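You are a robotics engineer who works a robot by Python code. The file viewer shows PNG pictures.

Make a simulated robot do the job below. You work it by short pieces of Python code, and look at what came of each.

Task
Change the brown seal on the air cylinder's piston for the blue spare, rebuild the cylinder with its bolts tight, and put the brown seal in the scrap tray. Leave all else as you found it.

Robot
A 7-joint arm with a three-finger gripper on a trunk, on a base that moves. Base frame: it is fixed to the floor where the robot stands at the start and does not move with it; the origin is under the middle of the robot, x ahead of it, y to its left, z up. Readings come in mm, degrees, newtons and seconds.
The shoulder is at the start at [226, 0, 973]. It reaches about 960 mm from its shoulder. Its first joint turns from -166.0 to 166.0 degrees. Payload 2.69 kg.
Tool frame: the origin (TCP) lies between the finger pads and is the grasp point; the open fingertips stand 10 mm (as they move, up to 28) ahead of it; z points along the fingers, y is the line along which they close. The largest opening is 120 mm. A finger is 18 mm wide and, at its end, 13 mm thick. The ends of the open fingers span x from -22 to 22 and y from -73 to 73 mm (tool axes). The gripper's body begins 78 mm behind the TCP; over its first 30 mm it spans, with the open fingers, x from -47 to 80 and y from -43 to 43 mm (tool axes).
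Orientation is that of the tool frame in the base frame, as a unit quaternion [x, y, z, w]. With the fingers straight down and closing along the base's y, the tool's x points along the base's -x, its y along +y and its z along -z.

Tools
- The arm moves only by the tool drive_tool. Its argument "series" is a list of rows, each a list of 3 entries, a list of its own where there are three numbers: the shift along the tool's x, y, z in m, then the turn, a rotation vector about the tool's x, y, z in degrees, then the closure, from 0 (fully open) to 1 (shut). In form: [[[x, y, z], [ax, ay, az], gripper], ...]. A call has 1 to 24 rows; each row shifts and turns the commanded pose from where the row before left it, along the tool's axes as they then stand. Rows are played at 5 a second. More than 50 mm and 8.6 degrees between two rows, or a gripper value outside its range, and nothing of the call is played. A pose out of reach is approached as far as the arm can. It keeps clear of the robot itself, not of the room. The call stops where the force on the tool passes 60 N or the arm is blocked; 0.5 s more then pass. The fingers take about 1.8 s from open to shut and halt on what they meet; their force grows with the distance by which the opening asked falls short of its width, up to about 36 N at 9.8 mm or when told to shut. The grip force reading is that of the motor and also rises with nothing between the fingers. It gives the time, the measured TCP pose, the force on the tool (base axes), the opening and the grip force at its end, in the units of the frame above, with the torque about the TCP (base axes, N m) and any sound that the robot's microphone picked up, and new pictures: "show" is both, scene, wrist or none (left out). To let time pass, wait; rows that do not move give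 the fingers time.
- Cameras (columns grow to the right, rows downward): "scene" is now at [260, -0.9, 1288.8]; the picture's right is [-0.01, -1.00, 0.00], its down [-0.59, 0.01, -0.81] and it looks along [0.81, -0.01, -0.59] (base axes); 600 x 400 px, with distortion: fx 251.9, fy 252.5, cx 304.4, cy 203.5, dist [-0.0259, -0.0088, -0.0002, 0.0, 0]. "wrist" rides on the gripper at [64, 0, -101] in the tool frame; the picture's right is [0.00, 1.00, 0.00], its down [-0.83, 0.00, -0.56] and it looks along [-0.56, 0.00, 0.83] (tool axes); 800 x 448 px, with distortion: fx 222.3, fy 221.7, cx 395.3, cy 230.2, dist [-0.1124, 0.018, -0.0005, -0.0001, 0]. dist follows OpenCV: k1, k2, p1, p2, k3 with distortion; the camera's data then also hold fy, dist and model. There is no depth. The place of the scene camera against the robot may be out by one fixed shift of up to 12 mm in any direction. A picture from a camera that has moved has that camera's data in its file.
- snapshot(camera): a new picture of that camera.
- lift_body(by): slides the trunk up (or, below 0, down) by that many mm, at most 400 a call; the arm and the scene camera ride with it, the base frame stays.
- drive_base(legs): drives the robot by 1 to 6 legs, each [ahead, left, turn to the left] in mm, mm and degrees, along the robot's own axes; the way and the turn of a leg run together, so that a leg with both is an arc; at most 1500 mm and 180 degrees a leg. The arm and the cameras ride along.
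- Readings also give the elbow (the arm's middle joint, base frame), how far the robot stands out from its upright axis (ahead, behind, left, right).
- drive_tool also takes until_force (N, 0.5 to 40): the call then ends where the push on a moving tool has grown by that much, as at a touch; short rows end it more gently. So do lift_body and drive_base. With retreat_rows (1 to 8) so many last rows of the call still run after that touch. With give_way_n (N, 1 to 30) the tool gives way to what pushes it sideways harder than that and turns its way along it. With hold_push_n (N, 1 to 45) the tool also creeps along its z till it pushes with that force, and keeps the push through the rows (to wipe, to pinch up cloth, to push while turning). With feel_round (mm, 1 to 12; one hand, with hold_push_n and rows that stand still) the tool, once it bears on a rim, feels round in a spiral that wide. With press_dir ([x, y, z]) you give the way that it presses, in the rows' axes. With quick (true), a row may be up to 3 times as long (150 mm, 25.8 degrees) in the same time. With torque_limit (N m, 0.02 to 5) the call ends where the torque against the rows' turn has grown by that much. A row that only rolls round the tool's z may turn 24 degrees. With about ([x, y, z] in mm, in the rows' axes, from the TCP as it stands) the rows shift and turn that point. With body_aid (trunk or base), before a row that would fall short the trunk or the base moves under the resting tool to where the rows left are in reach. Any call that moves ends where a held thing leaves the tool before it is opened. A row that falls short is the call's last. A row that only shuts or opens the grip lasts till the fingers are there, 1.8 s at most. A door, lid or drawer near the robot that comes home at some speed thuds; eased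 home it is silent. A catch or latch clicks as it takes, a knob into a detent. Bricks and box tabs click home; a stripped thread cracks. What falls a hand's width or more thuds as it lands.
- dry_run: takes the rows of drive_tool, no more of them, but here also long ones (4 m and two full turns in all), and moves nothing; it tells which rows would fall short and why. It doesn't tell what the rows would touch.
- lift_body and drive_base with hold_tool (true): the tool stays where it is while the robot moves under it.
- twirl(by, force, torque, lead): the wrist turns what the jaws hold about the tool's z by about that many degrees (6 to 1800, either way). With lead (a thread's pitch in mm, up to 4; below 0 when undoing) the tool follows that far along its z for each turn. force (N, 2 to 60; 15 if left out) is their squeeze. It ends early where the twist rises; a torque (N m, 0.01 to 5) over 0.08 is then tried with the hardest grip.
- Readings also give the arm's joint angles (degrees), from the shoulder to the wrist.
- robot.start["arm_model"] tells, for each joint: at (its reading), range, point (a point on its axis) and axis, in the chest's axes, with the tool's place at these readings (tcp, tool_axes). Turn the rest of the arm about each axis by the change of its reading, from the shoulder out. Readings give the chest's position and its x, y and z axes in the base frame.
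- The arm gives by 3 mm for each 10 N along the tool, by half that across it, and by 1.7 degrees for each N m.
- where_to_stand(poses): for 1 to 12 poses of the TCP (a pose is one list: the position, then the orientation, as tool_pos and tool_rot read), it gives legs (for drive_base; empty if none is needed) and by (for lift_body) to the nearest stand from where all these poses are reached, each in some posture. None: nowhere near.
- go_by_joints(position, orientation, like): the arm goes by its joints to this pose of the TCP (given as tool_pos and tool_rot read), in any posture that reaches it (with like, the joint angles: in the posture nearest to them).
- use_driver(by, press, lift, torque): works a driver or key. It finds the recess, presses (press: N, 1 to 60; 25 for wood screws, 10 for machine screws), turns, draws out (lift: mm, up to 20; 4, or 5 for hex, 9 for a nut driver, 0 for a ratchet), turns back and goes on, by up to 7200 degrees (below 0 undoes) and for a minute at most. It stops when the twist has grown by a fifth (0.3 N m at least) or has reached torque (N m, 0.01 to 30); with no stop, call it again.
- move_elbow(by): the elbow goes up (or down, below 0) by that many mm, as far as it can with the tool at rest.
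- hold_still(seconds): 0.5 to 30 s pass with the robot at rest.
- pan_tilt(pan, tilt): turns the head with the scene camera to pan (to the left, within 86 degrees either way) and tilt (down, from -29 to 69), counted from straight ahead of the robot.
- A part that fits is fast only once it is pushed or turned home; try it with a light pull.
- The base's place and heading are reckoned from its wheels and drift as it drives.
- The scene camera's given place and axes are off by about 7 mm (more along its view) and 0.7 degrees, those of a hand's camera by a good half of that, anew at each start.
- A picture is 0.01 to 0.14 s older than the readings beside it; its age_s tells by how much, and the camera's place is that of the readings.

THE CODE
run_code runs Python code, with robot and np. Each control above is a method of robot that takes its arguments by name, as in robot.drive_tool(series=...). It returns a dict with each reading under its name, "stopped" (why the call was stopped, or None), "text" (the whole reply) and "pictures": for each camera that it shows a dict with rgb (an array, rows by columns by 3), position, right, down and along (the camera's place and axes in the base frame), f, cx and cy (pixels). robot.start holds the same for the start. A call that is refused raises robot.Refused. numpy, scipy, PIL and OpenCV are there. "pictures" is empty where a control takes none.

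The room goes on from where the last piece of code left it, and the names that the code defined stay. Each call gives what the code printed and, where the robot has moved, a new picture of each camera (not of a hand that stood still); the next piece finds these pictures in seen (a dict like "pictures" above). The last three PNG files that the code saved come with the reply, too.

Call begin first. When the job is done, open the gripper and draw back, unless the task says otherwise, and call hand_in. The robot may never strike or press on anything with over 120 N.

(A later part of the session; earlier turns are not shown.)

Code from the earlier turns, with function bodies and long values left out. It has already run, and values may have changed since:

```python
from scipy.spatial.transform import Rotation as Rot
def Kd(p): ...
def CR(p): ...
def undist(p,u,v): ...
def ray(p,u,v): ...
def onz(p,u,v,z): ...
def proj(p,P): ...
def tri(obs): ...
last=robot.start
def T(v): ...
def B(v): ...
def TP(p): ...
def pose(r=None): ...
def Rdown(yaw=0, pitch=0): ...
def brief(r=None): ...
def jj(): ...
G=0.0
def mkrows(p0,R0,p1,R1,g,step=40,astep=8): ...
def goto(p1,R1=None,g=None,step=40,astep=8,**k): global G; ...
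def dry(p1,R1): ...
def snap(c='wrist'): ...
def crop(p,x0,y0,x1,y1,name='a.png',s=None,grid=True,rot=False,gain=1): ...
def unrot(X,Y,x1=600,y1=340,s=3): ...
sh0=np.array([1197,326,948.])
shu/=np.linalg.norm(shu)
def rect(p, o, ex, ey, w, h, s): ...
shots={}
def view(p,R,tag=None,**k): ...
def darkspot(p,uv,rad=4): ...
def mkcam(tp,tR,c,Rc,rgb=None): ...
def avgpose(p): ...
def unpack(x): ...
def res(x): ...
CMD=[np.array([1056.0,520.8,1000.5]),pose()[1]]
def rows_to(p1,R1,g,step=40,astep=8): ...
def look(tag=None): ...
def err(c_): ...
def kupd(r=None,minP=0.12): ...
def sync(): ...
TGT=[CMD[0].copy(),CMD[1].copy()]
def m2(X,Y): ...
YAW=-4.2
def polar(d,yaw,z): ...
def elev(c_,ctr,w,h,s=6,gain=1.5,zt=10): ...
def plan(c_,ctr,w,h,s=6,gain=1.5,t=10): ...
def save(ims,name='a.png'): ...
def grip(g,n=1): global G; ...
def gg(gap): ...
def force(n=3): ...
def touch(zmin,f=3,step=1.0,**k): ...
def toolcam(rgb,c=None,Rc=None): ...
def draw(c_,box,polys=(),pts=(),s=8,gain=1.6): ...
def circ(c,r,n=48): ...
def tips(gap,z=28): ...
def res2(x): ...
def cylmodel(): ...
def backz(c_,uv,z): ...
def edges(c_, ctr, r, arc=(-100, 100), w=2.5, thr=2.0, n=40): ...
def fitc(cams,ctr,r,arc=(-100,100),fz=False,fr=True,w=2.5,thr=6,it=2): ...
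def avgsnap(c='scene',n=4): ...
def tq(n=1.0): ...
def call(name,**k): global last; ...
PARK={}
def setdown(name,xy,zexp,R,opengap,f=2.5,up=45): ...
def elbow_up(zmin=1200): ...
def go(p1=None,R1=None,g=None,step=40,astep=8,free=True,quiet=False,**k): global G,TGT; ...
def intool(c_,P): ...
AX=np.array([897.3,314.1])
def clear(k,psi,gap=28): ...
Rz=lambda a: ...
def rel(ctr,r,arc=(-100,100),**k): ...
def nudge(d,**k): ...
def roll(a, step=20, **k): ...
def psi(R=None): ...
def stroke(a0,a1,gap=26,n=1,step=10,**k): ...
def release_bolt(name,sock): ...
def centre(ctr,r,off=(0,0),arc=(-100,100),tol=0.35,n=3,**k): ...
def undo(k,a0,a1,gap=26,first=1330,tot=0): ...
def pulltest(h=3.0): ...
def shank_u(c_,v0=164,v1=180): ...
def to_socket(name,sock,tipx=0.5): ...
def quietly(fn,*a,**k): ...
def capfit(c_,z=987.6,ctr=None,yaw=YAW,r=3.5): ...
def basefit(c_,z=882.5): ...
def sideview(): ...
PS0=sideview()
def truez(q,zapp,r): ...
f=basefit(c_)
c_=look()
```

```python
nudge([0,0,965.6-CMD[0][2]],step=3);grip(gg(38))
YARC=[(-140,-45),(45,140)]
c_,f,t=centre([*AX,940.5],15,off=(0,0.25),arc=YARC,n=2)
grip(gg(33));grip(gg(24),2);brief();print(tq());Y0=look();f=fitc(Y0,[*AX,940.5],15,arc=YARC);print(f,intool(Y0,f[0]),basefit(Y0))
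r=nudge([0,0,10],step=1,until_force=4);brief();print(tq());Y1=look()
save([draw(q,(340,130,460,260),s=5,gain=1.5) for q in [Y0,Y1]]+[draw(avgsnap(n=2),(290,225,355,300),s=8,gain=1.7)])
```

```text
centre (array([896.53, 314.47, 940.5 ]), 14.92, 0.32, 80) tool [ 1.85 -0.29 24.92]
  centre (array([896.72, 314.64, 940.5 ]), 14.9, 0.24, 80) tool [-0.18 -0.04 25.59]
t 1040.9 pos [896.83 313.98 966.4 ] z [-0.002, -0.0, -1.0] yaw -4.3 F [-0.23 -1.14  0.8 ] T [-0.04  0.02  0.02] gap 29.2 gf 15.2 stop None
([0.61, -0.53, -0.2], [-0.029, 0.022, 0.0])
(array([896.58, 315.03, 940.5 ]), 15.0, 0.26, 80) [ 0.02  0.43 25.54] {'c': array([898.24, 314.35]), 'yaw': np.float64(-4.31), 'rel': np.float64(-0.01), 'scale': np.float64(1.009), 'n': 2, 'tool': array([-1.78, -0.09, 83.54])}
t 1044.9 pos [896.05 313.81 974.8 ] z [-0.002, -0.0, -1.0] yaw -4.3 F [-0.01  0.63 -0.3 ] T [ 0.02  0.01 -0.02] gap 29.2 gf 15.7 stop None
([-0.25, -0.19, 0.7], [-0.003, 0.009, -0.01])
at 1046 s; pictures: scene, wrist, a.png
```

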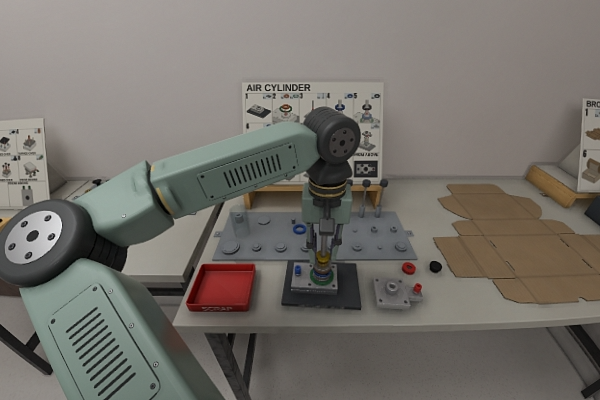

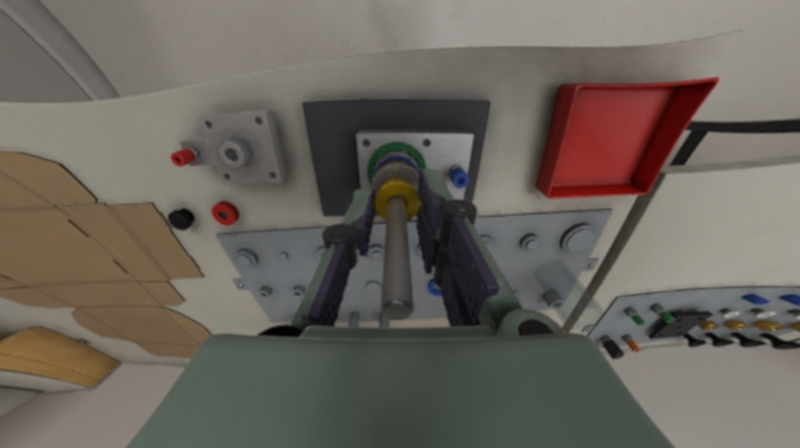

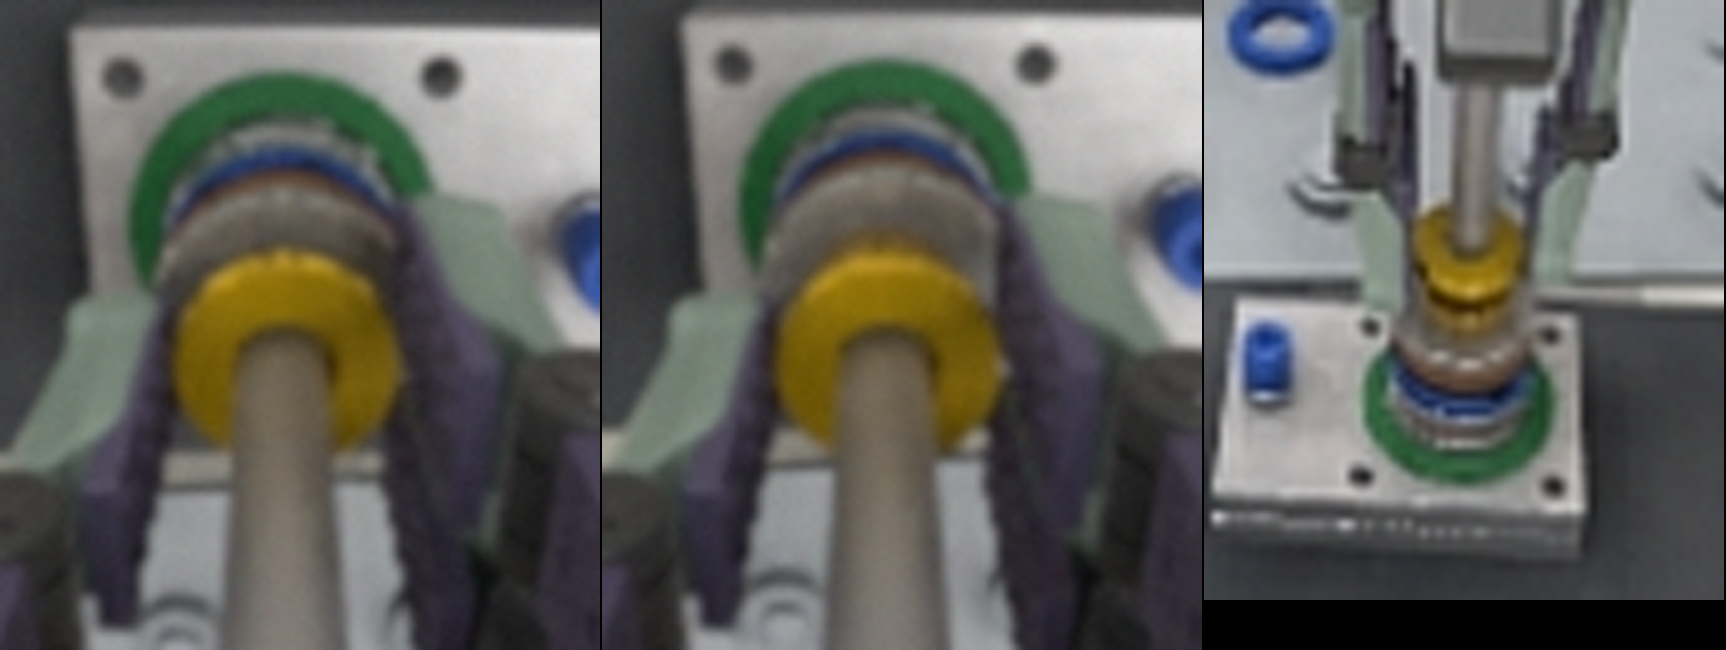

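```python
nudge([0.8,0]);r=nudge([0,0,1080-CMD[0][2]],step=5,until_force=2);brief()
if not r['stopped']:
    go([940,160,1085],Rdown(YAW));go([940,160,950]);elbow_up(1190)
    setdown('yellow',[940,160],879.5,Rdown(YAW),42);jj()
    go([940,160,1085]);go([*AX,1085],Rdown(YAW),g=gg(34));go([*AX,1000],step=15,until_force=3)
    c_=look();f=basefit(c_);print(f)
    nudge((CMD[1]@np.r_[f['tool'][:2]-[0.4,0],0])[:2]);r=nudge([0,0,966-CMD[0][2]],step=6,until_force=3)
    b=look();print(basefit(b));f=fitc(b,[*AX,935.5],11.5,arc=YARC);print(f,intool(b,f[0]))
    d=PARK['yellow'];save([draw(d[k],(340,130,460,260),s=4,gain=1.5) for k in ['held','above']]+[draw(b,(340,130,460,260),[circ(f[0],f[1])],s=6,gain=1.7)])
```

```text
t 1051.5 pos [ 897.08  314.49 1081.  ] z [-0.002, -0.0, -1.0] yaw -4.3 F [-1.44 -0.72 -0.2 ] T [0.03 0.   0.01] gap 29.2 gf 15.6 stop None
STOP stopped in row 9: the force on the tool changed by as much as was asked; the commanded pose now lies on the ro
down [939.93 159.61 878.1 ] ([0.19, -0.25, 0.0], [-0.009, -0.003, 0.01])
   j [-30.2, 107.9, 84.8, 105.5, 71.3, 90.0, 108.2] elbow [ 821.4   500.92 1146.8 ] trunk [-610.0, 3.0]
OFF [-0.08  2.99 -2.2 ] [-0.34 -0.05  0.05]
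{'c': array([897.73, 314.61]), 'yaw': np.float64(-4.4), 'rel': np.float64(-0.15), 'scale': np.float64(0.997), 'n': 4, 'tool': array([ -0.89,   0.61, 119.4 ])}
{'c': array([898.22, 313.75]), 'yaw': np.float64(-5.22), 'rel': np.float64(-0.99), 'scale': np.float64(0.994), 'n': 3, 'tool': array([ 0.57, -0.56, 85.43])}
(array([896.82, 314.21, 935.5 ]), 11.99, 0.2, 80) [ 2.05  0.16 32.44]
at 1074 s; pictures: scene, wrist, a.png
```

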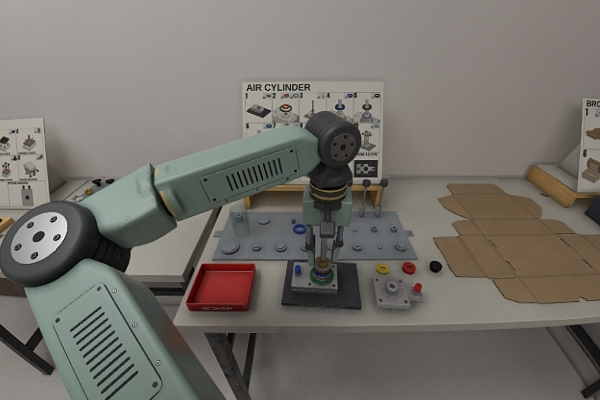

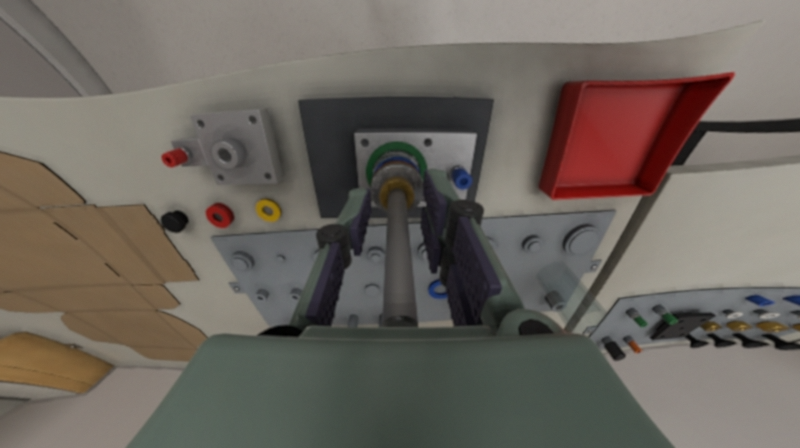

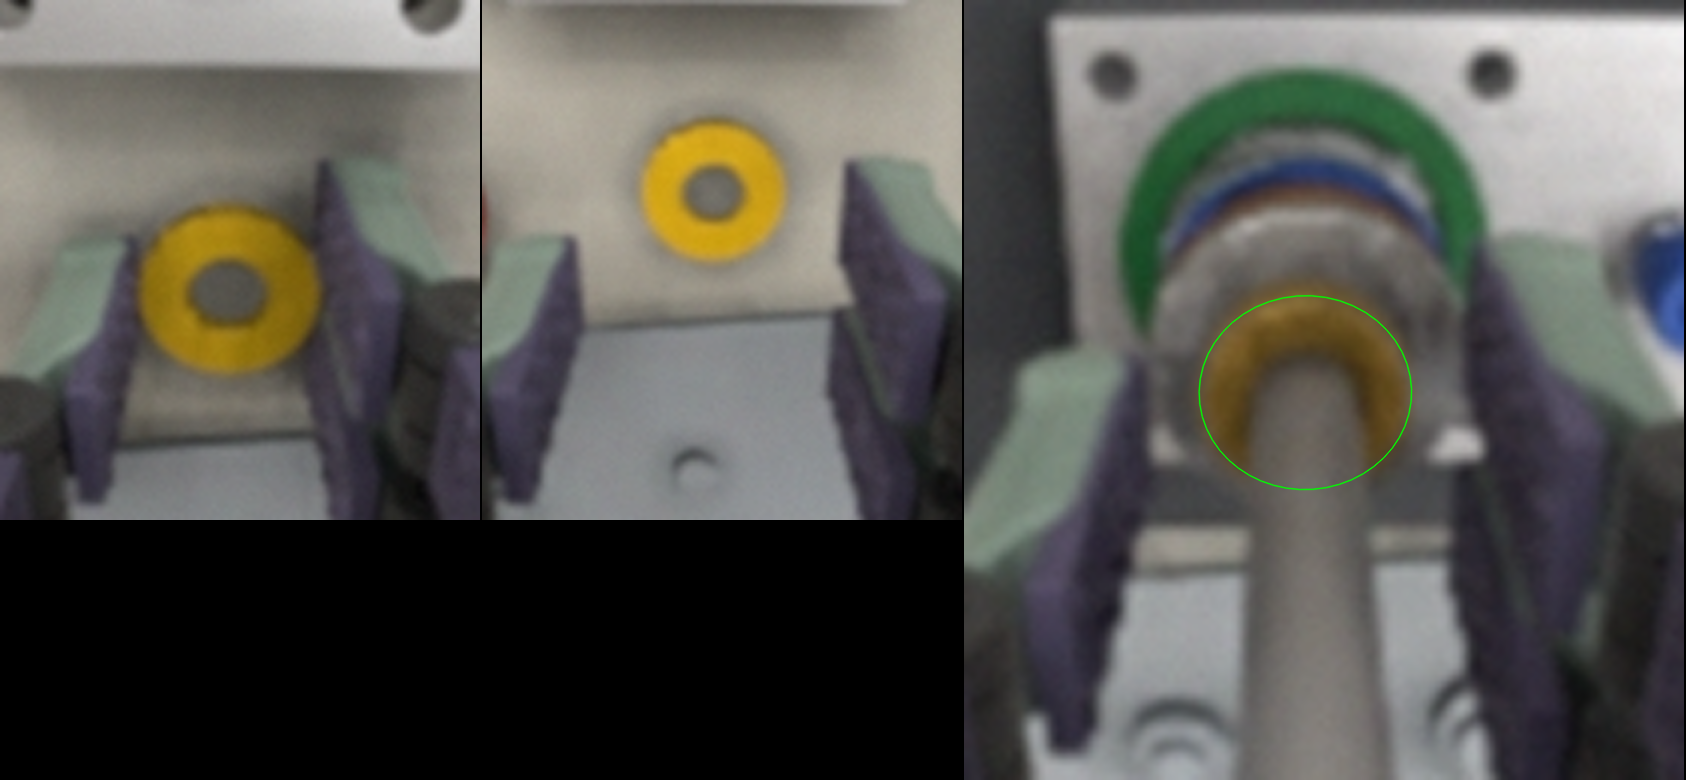

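```python
nudge((CMD[1]@np.r_[1.1,-0.2,0])[:2]);r=nudge([0,0,959-pose()[0][2]],step=2,until_force=2.5)
grip(gg(27));grip(gg(15),2);brief();print(tq());B0=look();print(basefit(B0));s0=avgsnap(n=2);BRZ=pose()[0][2]
r=nudge([0,0,5],step=1,until_force=5);brief();print(tq());B1=look()
save([draw(q,(340,130,460,260),s=4,gain=1.7) for q in [B0,B1]]+[draw(q,(298,240,345,295),s=8,gain=1.7) for q in [s0,avgsnap(n=2)]])
```

```text
t 1076.8 pos [896.86 312.71 959.4 ] z [0.001, 0.006, -1.0] yaw -4.2 F [-0.72 -0.36  0.3 ] T [ 0.01 -0.01 -0.03] gap 22.7 gf 24.1 stop None
([0.06, 0.13, -0.1], [0.009, 0.003, 0.02])
{'c': array([897.57, 314.05]), 'yaw': np.float64(-4.21), 'rel': np.float64(-0.03), 'scale': np.float64(1.0), 'n': 2, 'tool': array([-0.53,  0.64, 76.89])}
t 1079.6 pos [897.87 314.35 962.3 ] z [0.001, 0.006, -1.0] yaw -4.2 F [ 0.03  0.22 -2.  ] T [-0.05 -0.03  0.04] gap 22.7 gf 23.9 stop None
([-0.32, -0.01, -1.7], [0.013, -0.006, -0.02])
at 1081 s; pictures: scene, wrist, a.png
```

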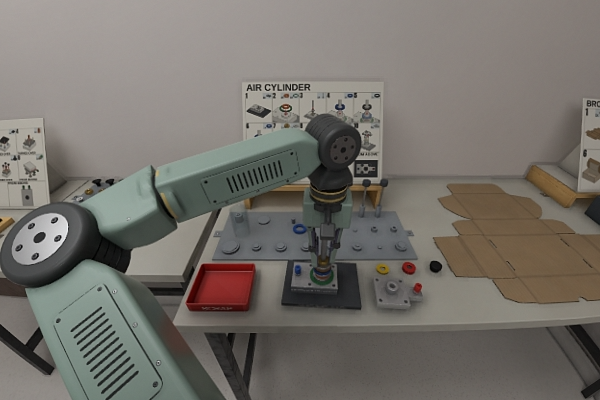

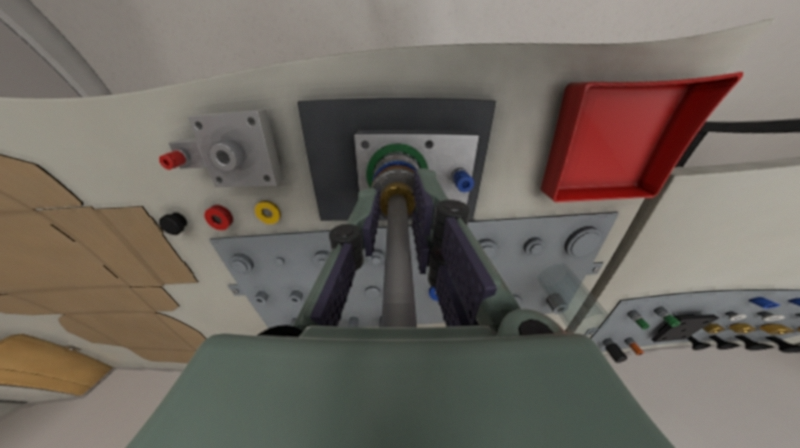

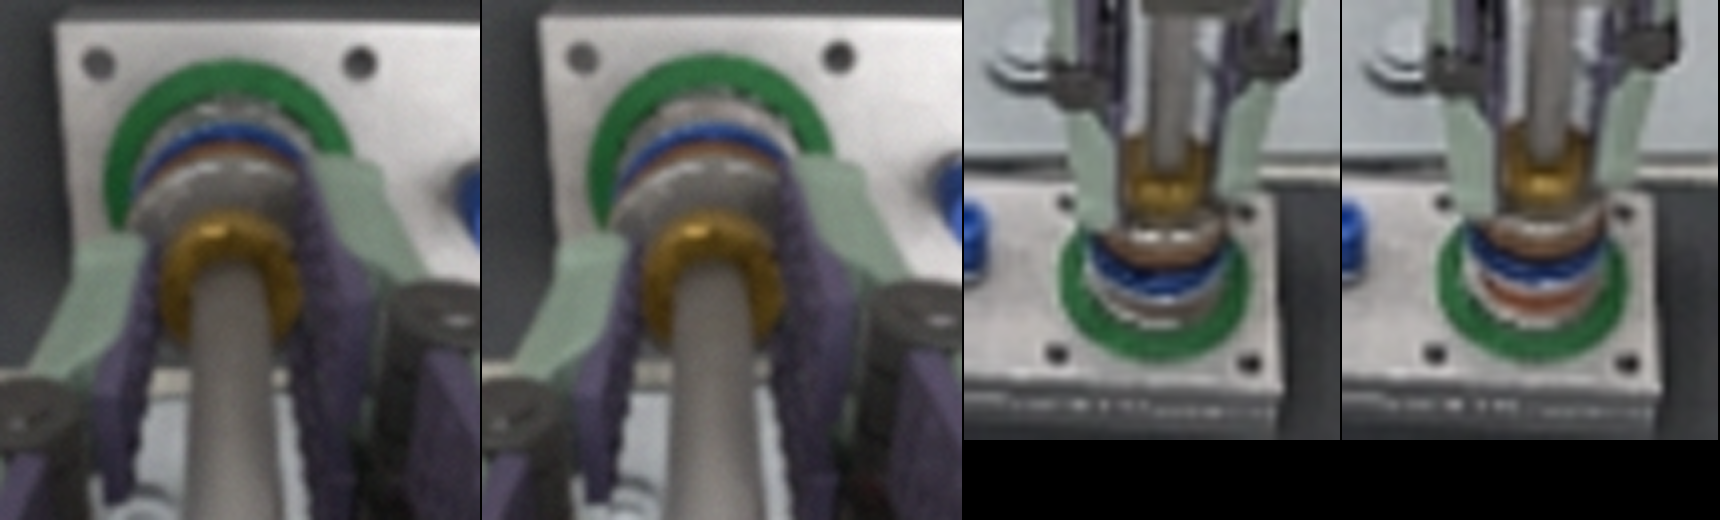

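```python
r=nudge([0,0,-5.6],step=1,until_force=3);brief();print(tq())
a=look()
for i in range(8):
    r=roll(2 if i<4 else 6,step=3);print('%.1f'%psi(),T(r['ft_torque'])[2],T(r['ft_force']))
b=look()
save([draw(q,(350,140,445,240),s=7,gain=2) for q in [a,b]])
ims=[]
for y,key,a_ in [(478,(205,420),198),(400,(205,420),192),(328,(205,326),195),(250,(205,232),190)]:
    c=sh0+shu*a_;c[1]=y;ims.append(np.clip(rect(shots[key],c,[0,-1,0],-shu,46,70,9)*1.6,0,255).astype(np.uint8))
save(ims,'b.png')
```

```text
t 1082.5 pos [898.36 313.25 958.6 ] z [0.001, 0.006, -1.0] yaw -4.2 F [-0.08  1.14  1.4 ] T [-0.02  0.   -0.01] gap 22.7 gf 24.4 stop None
([-0.57, -0.2, -0.1], [-0.019, 0.025, -0.03])
2.0 0.02 [ 0.33 -0.94 -0.5 ]
4.0 -0.05 [ 0.31 -1.48 -0.7 ]
6.0 -0.03 [-0.34 -0.23  1.  ]
8.0 -0.01 [-1.28  0.93 -0.1 ]
14.0 0.03 [-0.75 -0.27 -0.2 ]
20.0 0.01 [-0.86 -1.15 -0.5 ]
26.0 -0.04 [-0.47 -0.17  0.1 ]
32.0 -0.03 [-0.13  0.38 -0.1 ]
at 1089 s; pictures: scene, wrist, a.png, b.png
```

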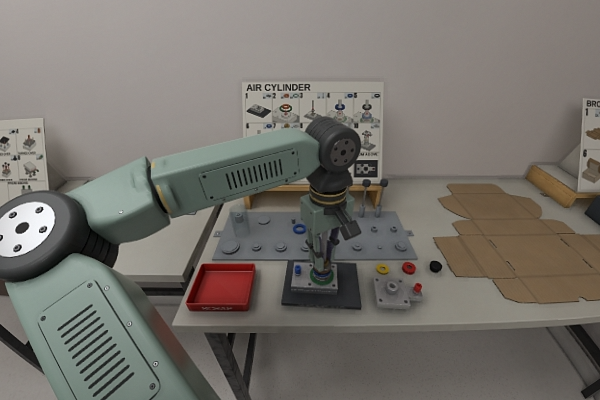

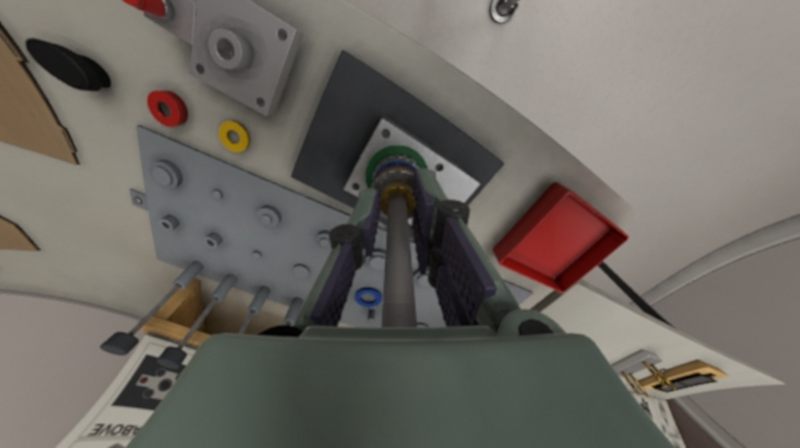

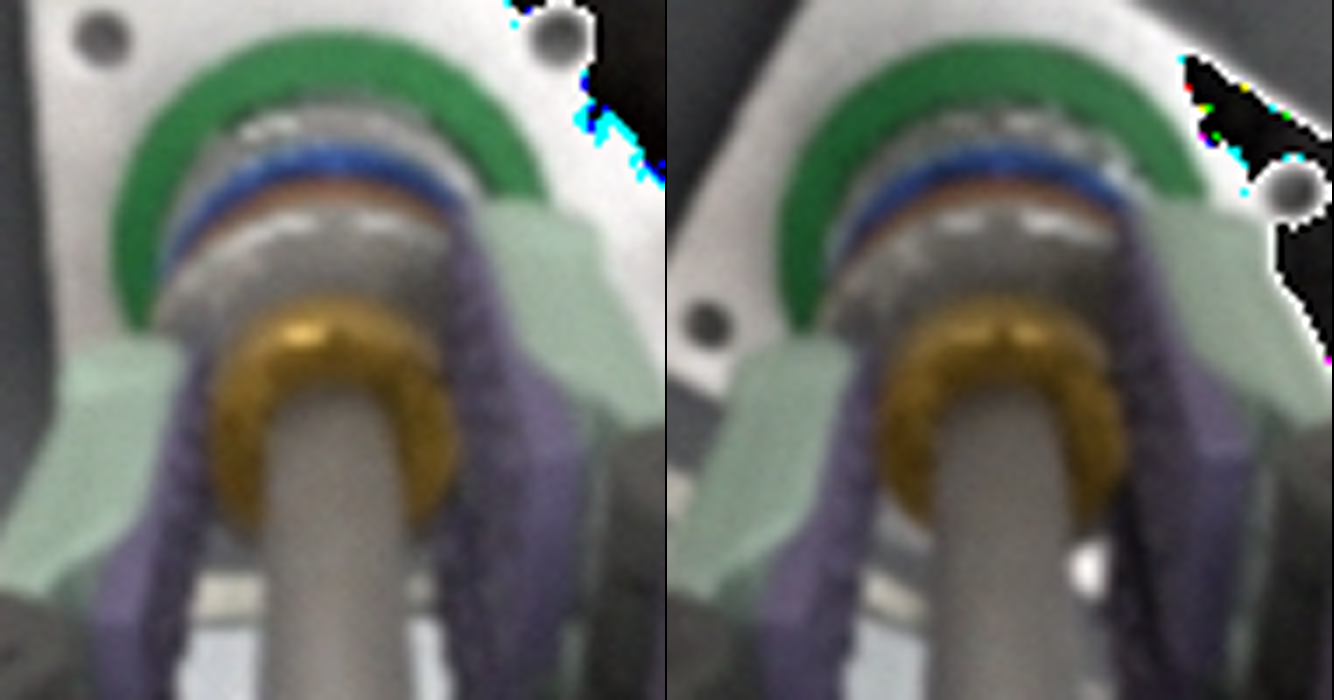

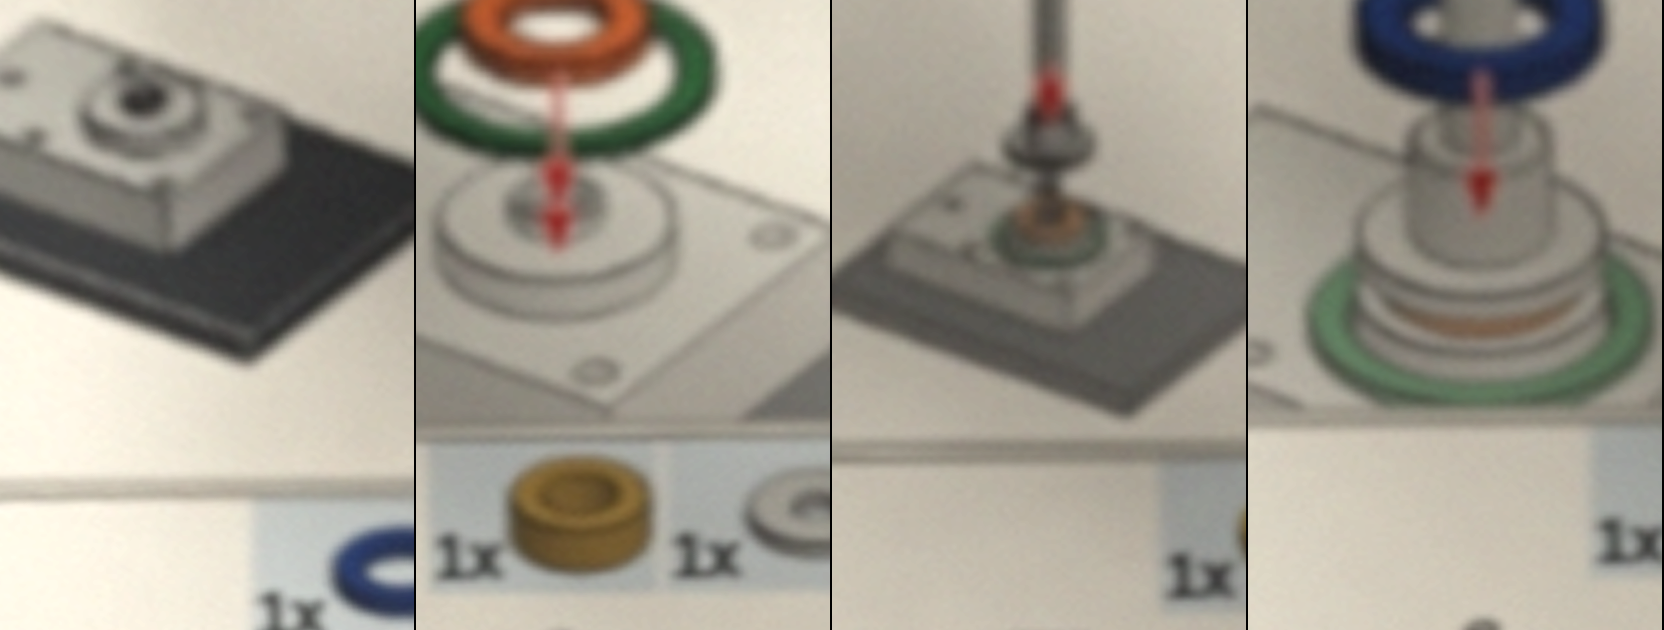

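```python
_draw=draw
def draw(c_,box,polys=(),pts=(),s=8,gain=1.6): return _draw(c_,box,polys,pts,s,float(gain))
roll(0-psi(),step=8)
def fm(n=4):
    r=call('drive_tool',series=[[[0,0,0],[0,0,0],G]]*n);return T(r['ft_force']),T(r['ft_torque'])
print(fm());PB=CMD[0].copy()
for i in range(7):
    nudge([0.6,0]);F,M=fm();print(i,CMD[0]-PB,F,M,last['finger_gap'])
    if abs(F[0])>6:break
```

```text
(array([0.95, 0.02, 0.2 ]), array([-0.03, -0.01, -0.01]))
OFF [-0.41 -1.23  3.6 ] [ 0.   -0.    0.16]
0 [0.6 0.  0. ] [-2.79  0.39  0.6 ] [0.01 0.13 0.02] 22.7
1 [1.2 0.  0. ] [-2.3  -0.71  1.2 ] [-0.01  0.11  0.01] 22.7
2 [1.8 0.  0. ] [-2.4  -0.42  0.1 ] [-0.01  0.11 -0.03] 22.7
3 [2.4 0.  0. ] [-3.3   0.32  1.8 ] [-0.02  0.11  0.02] 22.7
4 [3. 0. 0.] [-2.97  0.01  2.8 ] [-0.    0.13 -0.03] 22.7
5 [3.6 0.  0. ] [-5.6   0.24  2.4 ] [-0.02  0.18  0.02] 22.7
6 [4.2 0.  0. ] [-4.68  0.04  3.1 ] [0.   0.2  0.03] 22.7
at 1100 s; pictures: scene, wrist
```

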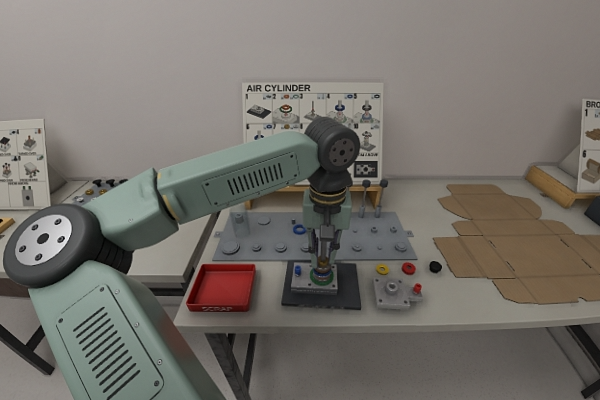

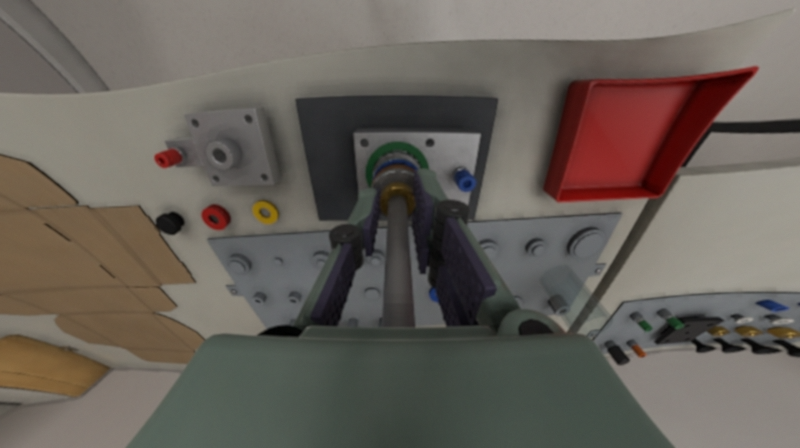

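```python
def step(d,n=3):
    d=np.array(d,float);r=call('drive_tool',series=[[(CMD[1].T@d/1000).tolist(),[0,0,0],G]]+[[[0,0,0],[0,0,0],G]]*n)
    CMD[0]=CMD[0]+d;TGT[0]=CMD[0].copy()
    if r['stopped']: print(r['stopped'])
    return T(r['ft_force']),T(r['ft_torque']),pose()[0]
a=look();s0=avgsnap(n=2)
for i in range(7):
    F,M,p_=step([0,0,0.8]);print(i,F,M,p_)
    if 'pop' in last['text'] or F[2]<-14: break
b=look()
save([draw(q,(340,130,460,335),s=3.5,gain=1.7) for q in [a,b]]+[draw(q,(298,215,345,295),s=8,gain=1.7) for q in [s0,avgsnap(n=2)]])
```

```text
0 [-6.7   1.24  0.4 ] [0.01 0.21 0.  ] [899.57 312.83 959.  ]
1 [-6.71  0.38 -2.4 ] [-0.02  0.24  0.02] [899.61 312.73 959.1 ]
2 [-5.49  0.82 -1.9 ] [-0.01  0.22  0.03] [900.02 314.26 961.  ]
3 [-6.73 -0.16 -5.  ] [0.03 0.18 0.03] [900.02 314.26 961.1 ]
4 [-4.18  0.43 -6.4 ] [-0.05  0.12 -0.02] [899.89 314.32 961.4 ]
5 [-5.35  0.44 -7.1 ] [-0.01  0.18  0.  ] [899.96 314.13 961.1 ]
6 [-3.01  0.42 -5.8 ] [-0.02  0.16  0.01] [899.85 313.56 961.7 ]
at 1108 s; pictures: scene, wrist, a.png
```

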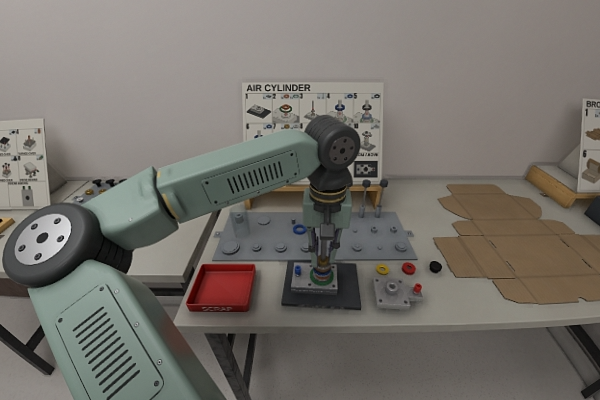

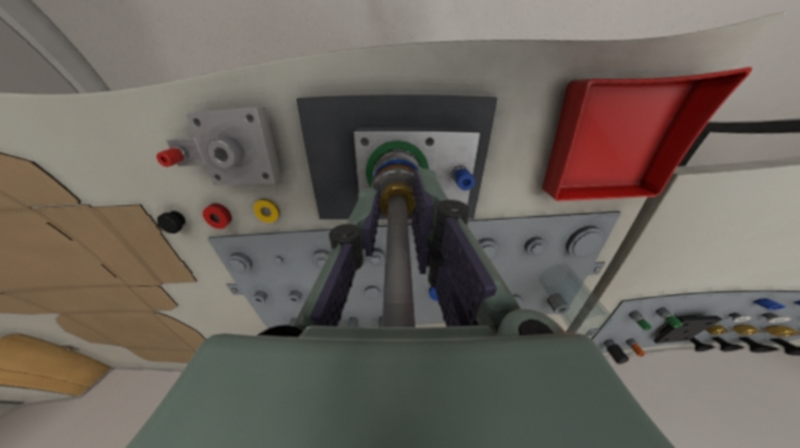

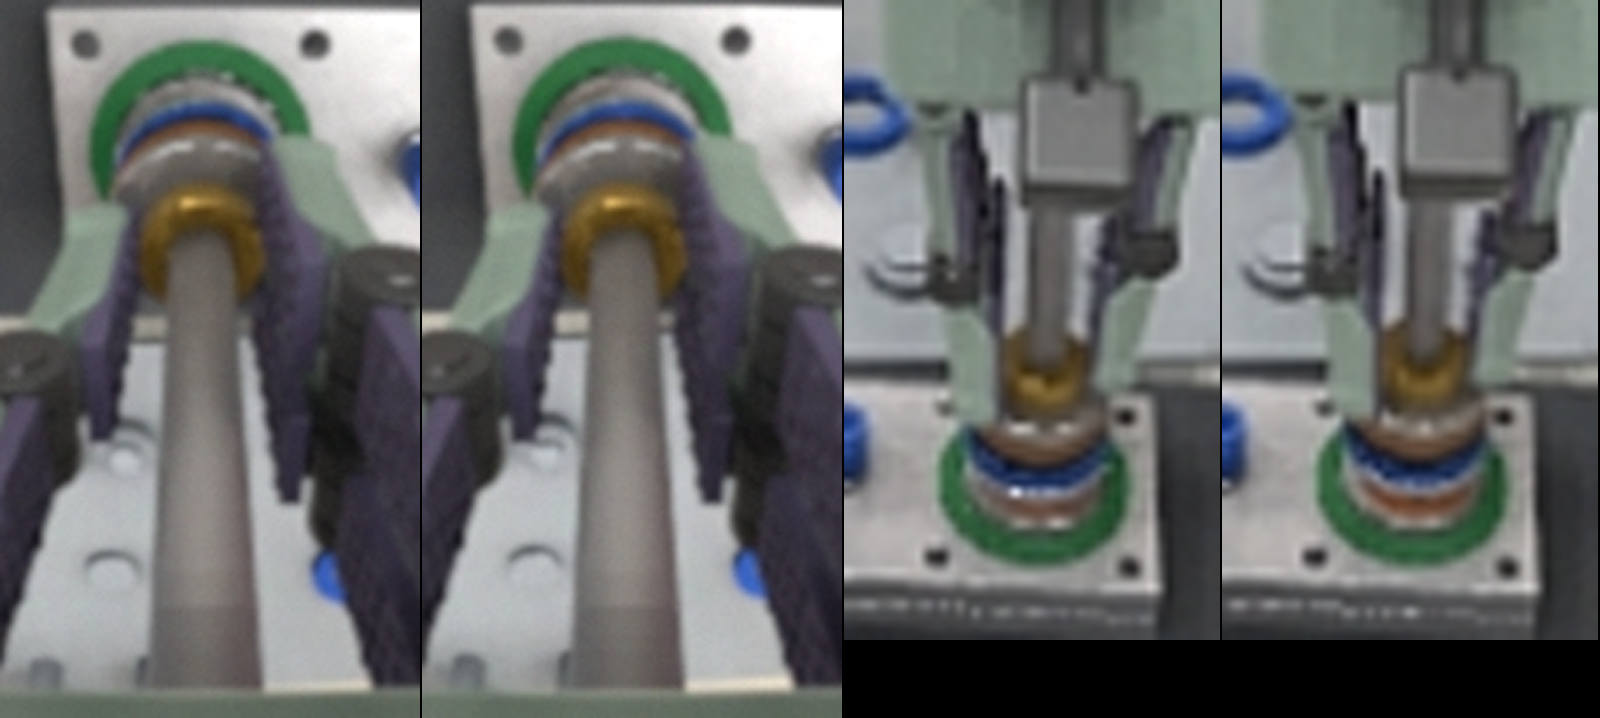

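```python
print(step([-2.5,0,0]))
for i in range(9):
    F,M,p_=step([0,0,-0.8],2)
    if F[2]>1.5:break
print(i,F,M,p_)
def tilt(deg,zp,n=3):
    # lean the top of the hand toward +X about a point zp mm below the TCP
    Rw=Rot.from_euler('y',deg,degrees=True).as_matrix();piv=CMD[0]-[0,0,zp]
    p1=piv+Rw@(CMD[0]-piv);R1=Rw@CMD[1]
    rows=mkrows(CMD[0],CMD[1],p1,R1,G)+[[[0,0,0],[0,0,0],G]]*n
    r=call('drive_tool',series=rows);CMD[0],CMD[1]=p1,R1;TGT[0]=p1.copy();TGT[1]=R1
    return T(r['ft_force']),T(r['ft_torque']),pose()[0]
print(step([2.5,0,0]))
for i in range(3):
    F,M,p_=tilt(0.5,75);print('tilt',F,M,p_)
    if F[0]<-10:break
for i in range(4):
    if F[0]<-10:break
    F,M,p_=step([0.6,0,0]);print('side',F,M,p_)
a=look()
for i in range(9):
    F,M,p_=step([0,0,0.8]);print(i,F,M,p_)
    if 'pop' in last['text'] or F[2]<-17: break
b=look()
save([draw(q,(340,130,460,335),s=3.5,gain=1.7) for q in [a,b]]+[draw(q,(298,215,345,295),s=8,gain=1.7) for q in [avgsnap(n=2)]])
```

```text
(array([ 0.38,  0.13, -2.9 ]), array([ 0.02, -0.06, -0.01]), array([898.81, 313.19, 964.6 ]))
6 [-0.22  0.03  1.7 ] [ 0.01 -0.05 -0.03] [900.17 312.93 959.4 ]
(array([-4.75,  0.54,  2.4 ]), array([0.03, 0.18, 0.04]), array([900.93, 312.88, 959.5 ]))
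tilt [-4.98  0.57  2.3 ] [-0.    0.09  0.02] [900.62 312.56 960.2 ]
tilt [-5.67  1.92  2.1 ] [0.02 0.16 0.03] [901.18 313.08 958.9 ]
tilt [-7.58 -0.77  1.8 ] [-0.02  0.15 -0.03] [901.47 313.18 958.9 ]
side [-7.98  0.36  1.4 ] [-0.02  0.17 -0.01] [901.56 313.21 958.9 ]
side [-10.82   0.3    1.8 ] [-0.04  0.28  0.02] [901.7  314.01 961.2 ]
0 [-10.61  -0.89   0.6 ] [-0.03  0.31 -0.01] [901.83 313.94 961.2 ]
1 [-11.01  -0.08  -1.6 ] [-0.04  0.3   0.03] [901.93 313.98 961.3 ]
2 [-11.17   0.08  -2.5 ] [-0.05  0.3   0.05] [901.93 313.98 961.4 ]
3 [-11.43  -0.97  -4.8 ] [-0.05  0.31  0.03] [902.02 314.01 961.5 ]
4 [-8.9  -1.24 -7.3 ] [-0.06  0.23  0.01] [901.89 314.07 961.7 ]
5 [-10.58  -0.67  -7.  ] [-0.08  0.28  0.01] [902.02 312.21 960.7 ]
6 [-8.77 -1.3  -8.4 ] [-0.07  0.24  0.03] [901.88 312.9  961.7 ]
7 [-8.33 -1.04 -8.9 ] [-0.05  0.24  0.01] [901.88 312.9  961.9 ]
  >> heard: pop
8 [-5.76  0.4  -0.5 ] [-0.01  0.21  0.02] [903.23 313.27 965.9 ]
at 1128 s; pictures: scene, wrist, a.png
```

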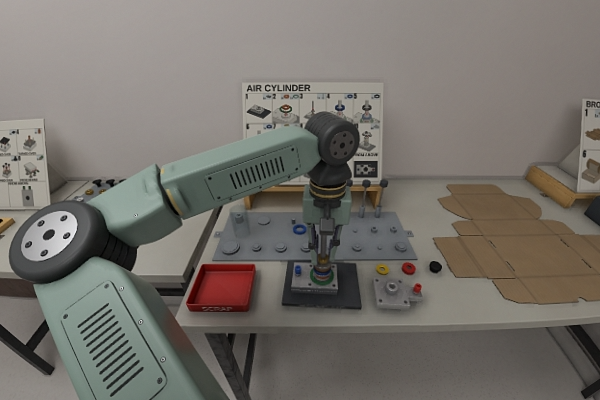

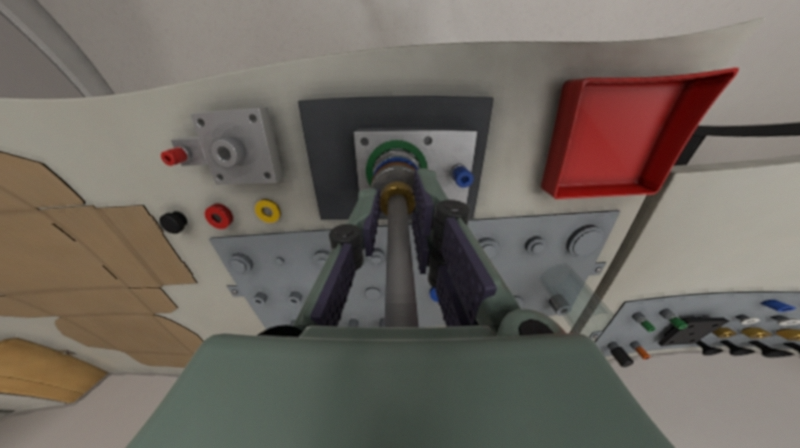

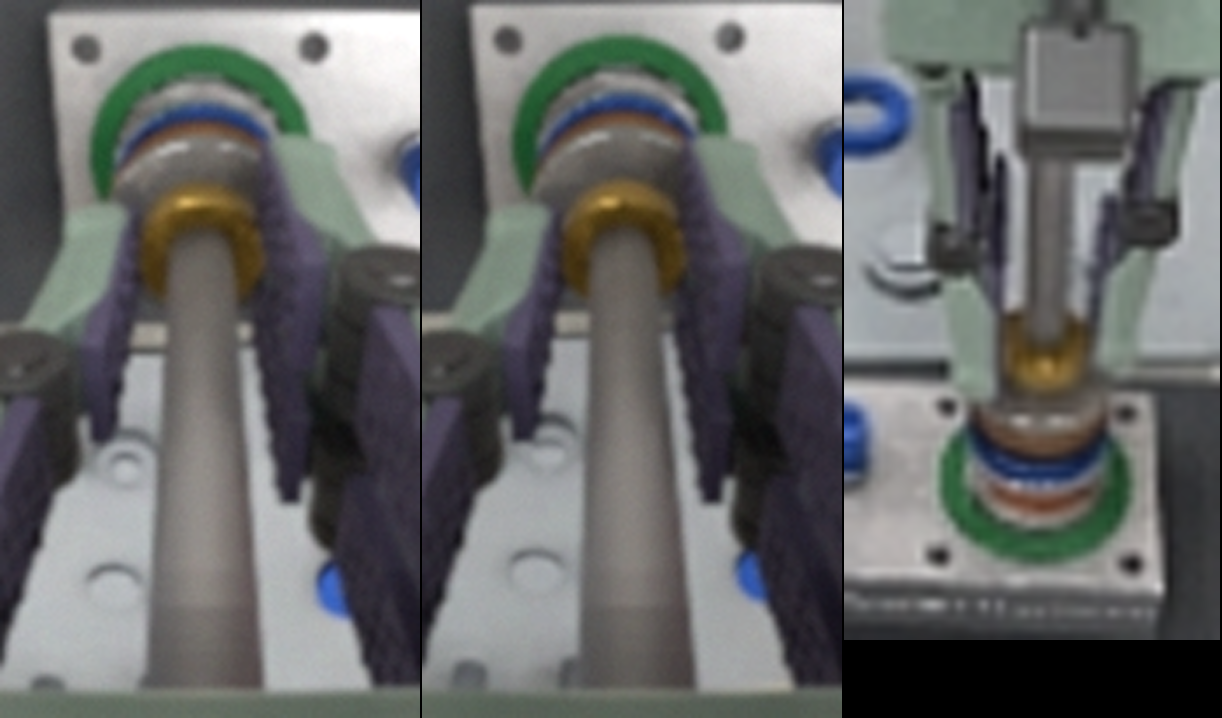

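```python
print(step([0,0,2]));print(step([-1.5,0,1]));print(tilt(-1.5,80));
c_=look();f=basefit(c_);print(f)
print(step(np.r_[(CMD[1]@np.r_[f['tool'][:2]-[0,0.2],0])[:2],0]))
c_=look();f=basefit(c_);print(f)
sync();CMD[0]=c_['tp'].copy();CMD[1]=Rot.from_matrix([c_['tR'],Rdown(YAW)]).mean().as_matrix();TGT=[CMD[0].copy(),CMD[1]]
r=nudge([0,0,20],step=2,until_force=2.5);brief();print(tq())
b=look()
save([draw(q,(340,130,460,335),s=3.5,gain=1.7) for q in [c_,b]]+[draw(q,(298,215,345,295),s=8,gain=1.7) for q in [avgsnap(n=2)]])
```

```text
(array([-6.23, -0.08, -1.3 ]), array([-0.02,  0.13,  0.01]), array([903.52, 313.06, 966.9 ]))
(array([-4.35, -0.59, -0.7 ]), array([0.03, 0.1 , 0.  ]), array([902.44, 313.42, 968.3 ]))
(array([-2.49,  1.35,  0.  ]), array([0.01, 0.08, 0.  ]), array([902.65, 312.54, 968.8 ]))
{'c': array([898.82, 314.08]), 'yaw': np.float64(-3.73), 'rel': np.float64(0.68), 'scale': np.float64(0.998), 'n': 2, 'tool': array([ 2.69,  0.63, 86.45])}
(array([ 0.24, -0.98, -0.3 ]), array([-0.01,  0.01, -0.03]), array([899.15, 313.42, 968.6 ]))
{'c': array([898.48, 314.53]), 'yaw': np.float64(-3.75), 'rel': np.float64(0.61), 'scale': np.float64(1.0), 'n': 2, 'tool': array([ 0.1 , -0.06, 86.8 ])}
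t 1135.0 pos [898.68 313.25 989.8 ] z [-0.003, 0.006, -1.0] yaw -4.4 F [0.25 0.19 0.3 ] T [-0.02 -0.02  0.01] gap 22.7 gf 23.7 stop None
([0.07, -0.5, -0.1], [0.038, -0.018, -0.02])
at 1137 s; pictures: scene, wrist, a.png
```

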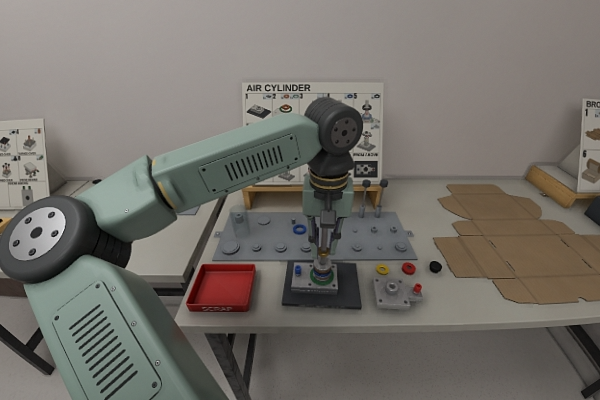

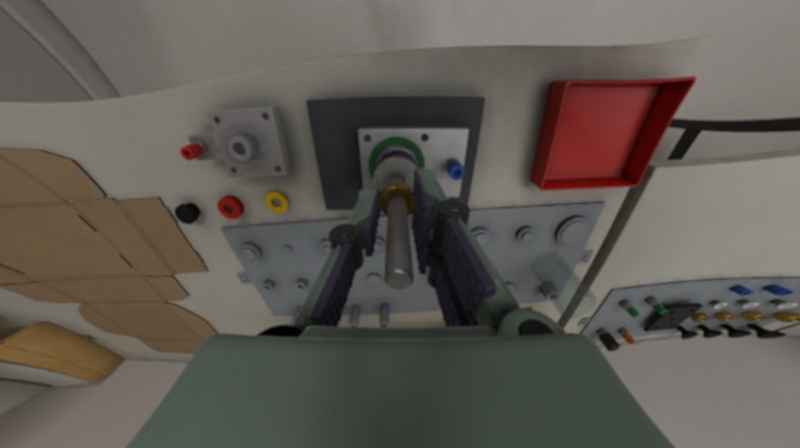

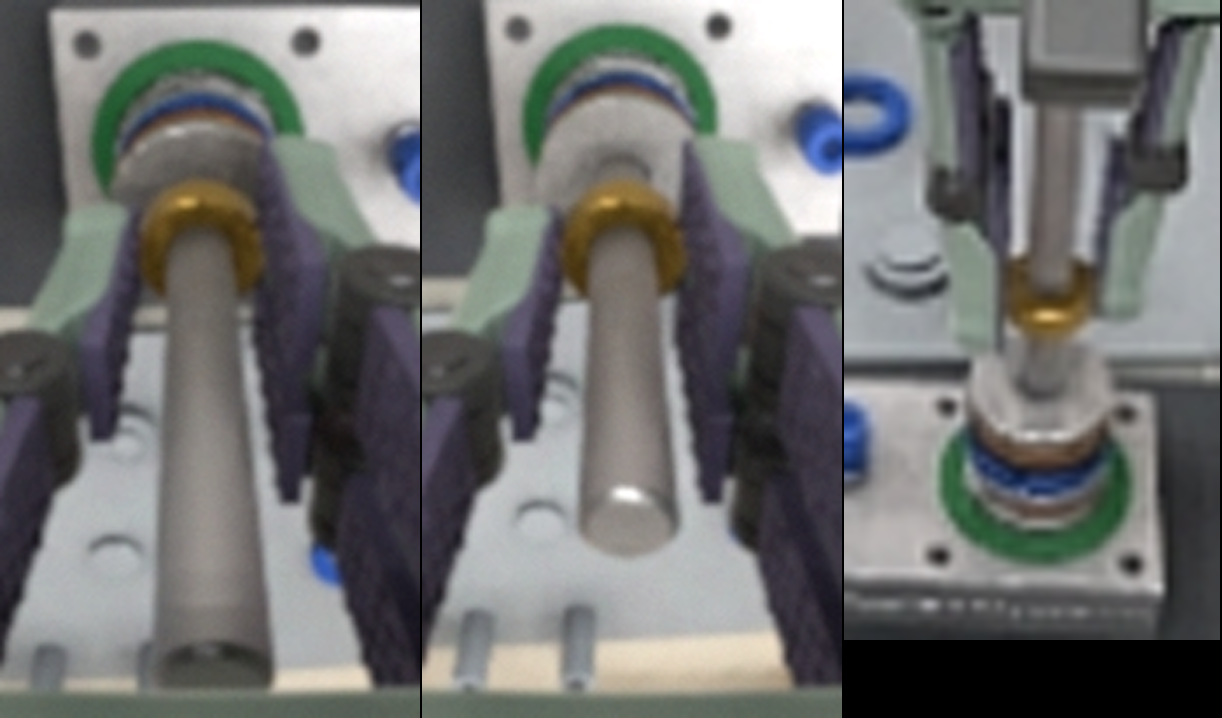

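```python
r=nudge([0,0,1080-CMD[0][2]],step=5,until_force=2);brief()
if not r['stopped']:
    go([880,150,1090],Rdown(YAW));go([875,30,1080]);go([875,30,950]);elbow_up(1200)
    setdown('brass',[875,30],882,Rdown(YAW),36);jj()
    go([875,30,1085]);go([1000,370,1085],Rdown(0),g=gg(70));go([1020,380,940],Rdown(0));pa=look()
    go([1020,420,915],Rdown(0),step=15);pb=look();go([1085,366,925],step=30);pc=look();jj()
    go([1050,400,960])
    print('spare',fitc([pa,pb,pc],[1085,366,857],19,fz=True,arc=(-100,100)))
    save([plan(pa,[1040,390,857],200,130,4.2),plan(pc,[1060,390,857],200,130,4.2)])
```

```text
t 1140.7 pos [ 898.46  312.96 1080.9 ] z [-0.003, 0.006, -1.0] yaw -4.4 F [0.16 0.16 0.  ] T [-0.03  0.04 -0.03] gap 22.7 gf 23.9 stop None
STOP stopped in row 10: the force on the tool changed by as much as was asked; the commanded pose now lies on the r
down [874.06  28.39 884.  ] ([-0.45, 0.37, 0.5], [0.009, 0.035, 0.0])
   j [-11.2, 109.1, 86.2, 101.9, 70.7, 89.5, 93.1] elbow [ 848.43  391.36 1152.4 ] trunk [-611.0, 2.0]
   j [-42.6, 101.8, 84.7, 82.3, 79.2, 96.8, 138.9] elbow [ 792.21  570.78 1109.8 ] trunk [-611.0, 2.0]
spare (array([1084.48,  366.45,  859.3 ]), 19.16, 0.21, 109)
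at 1164 s; pictures: scene, wrist, a.png
```

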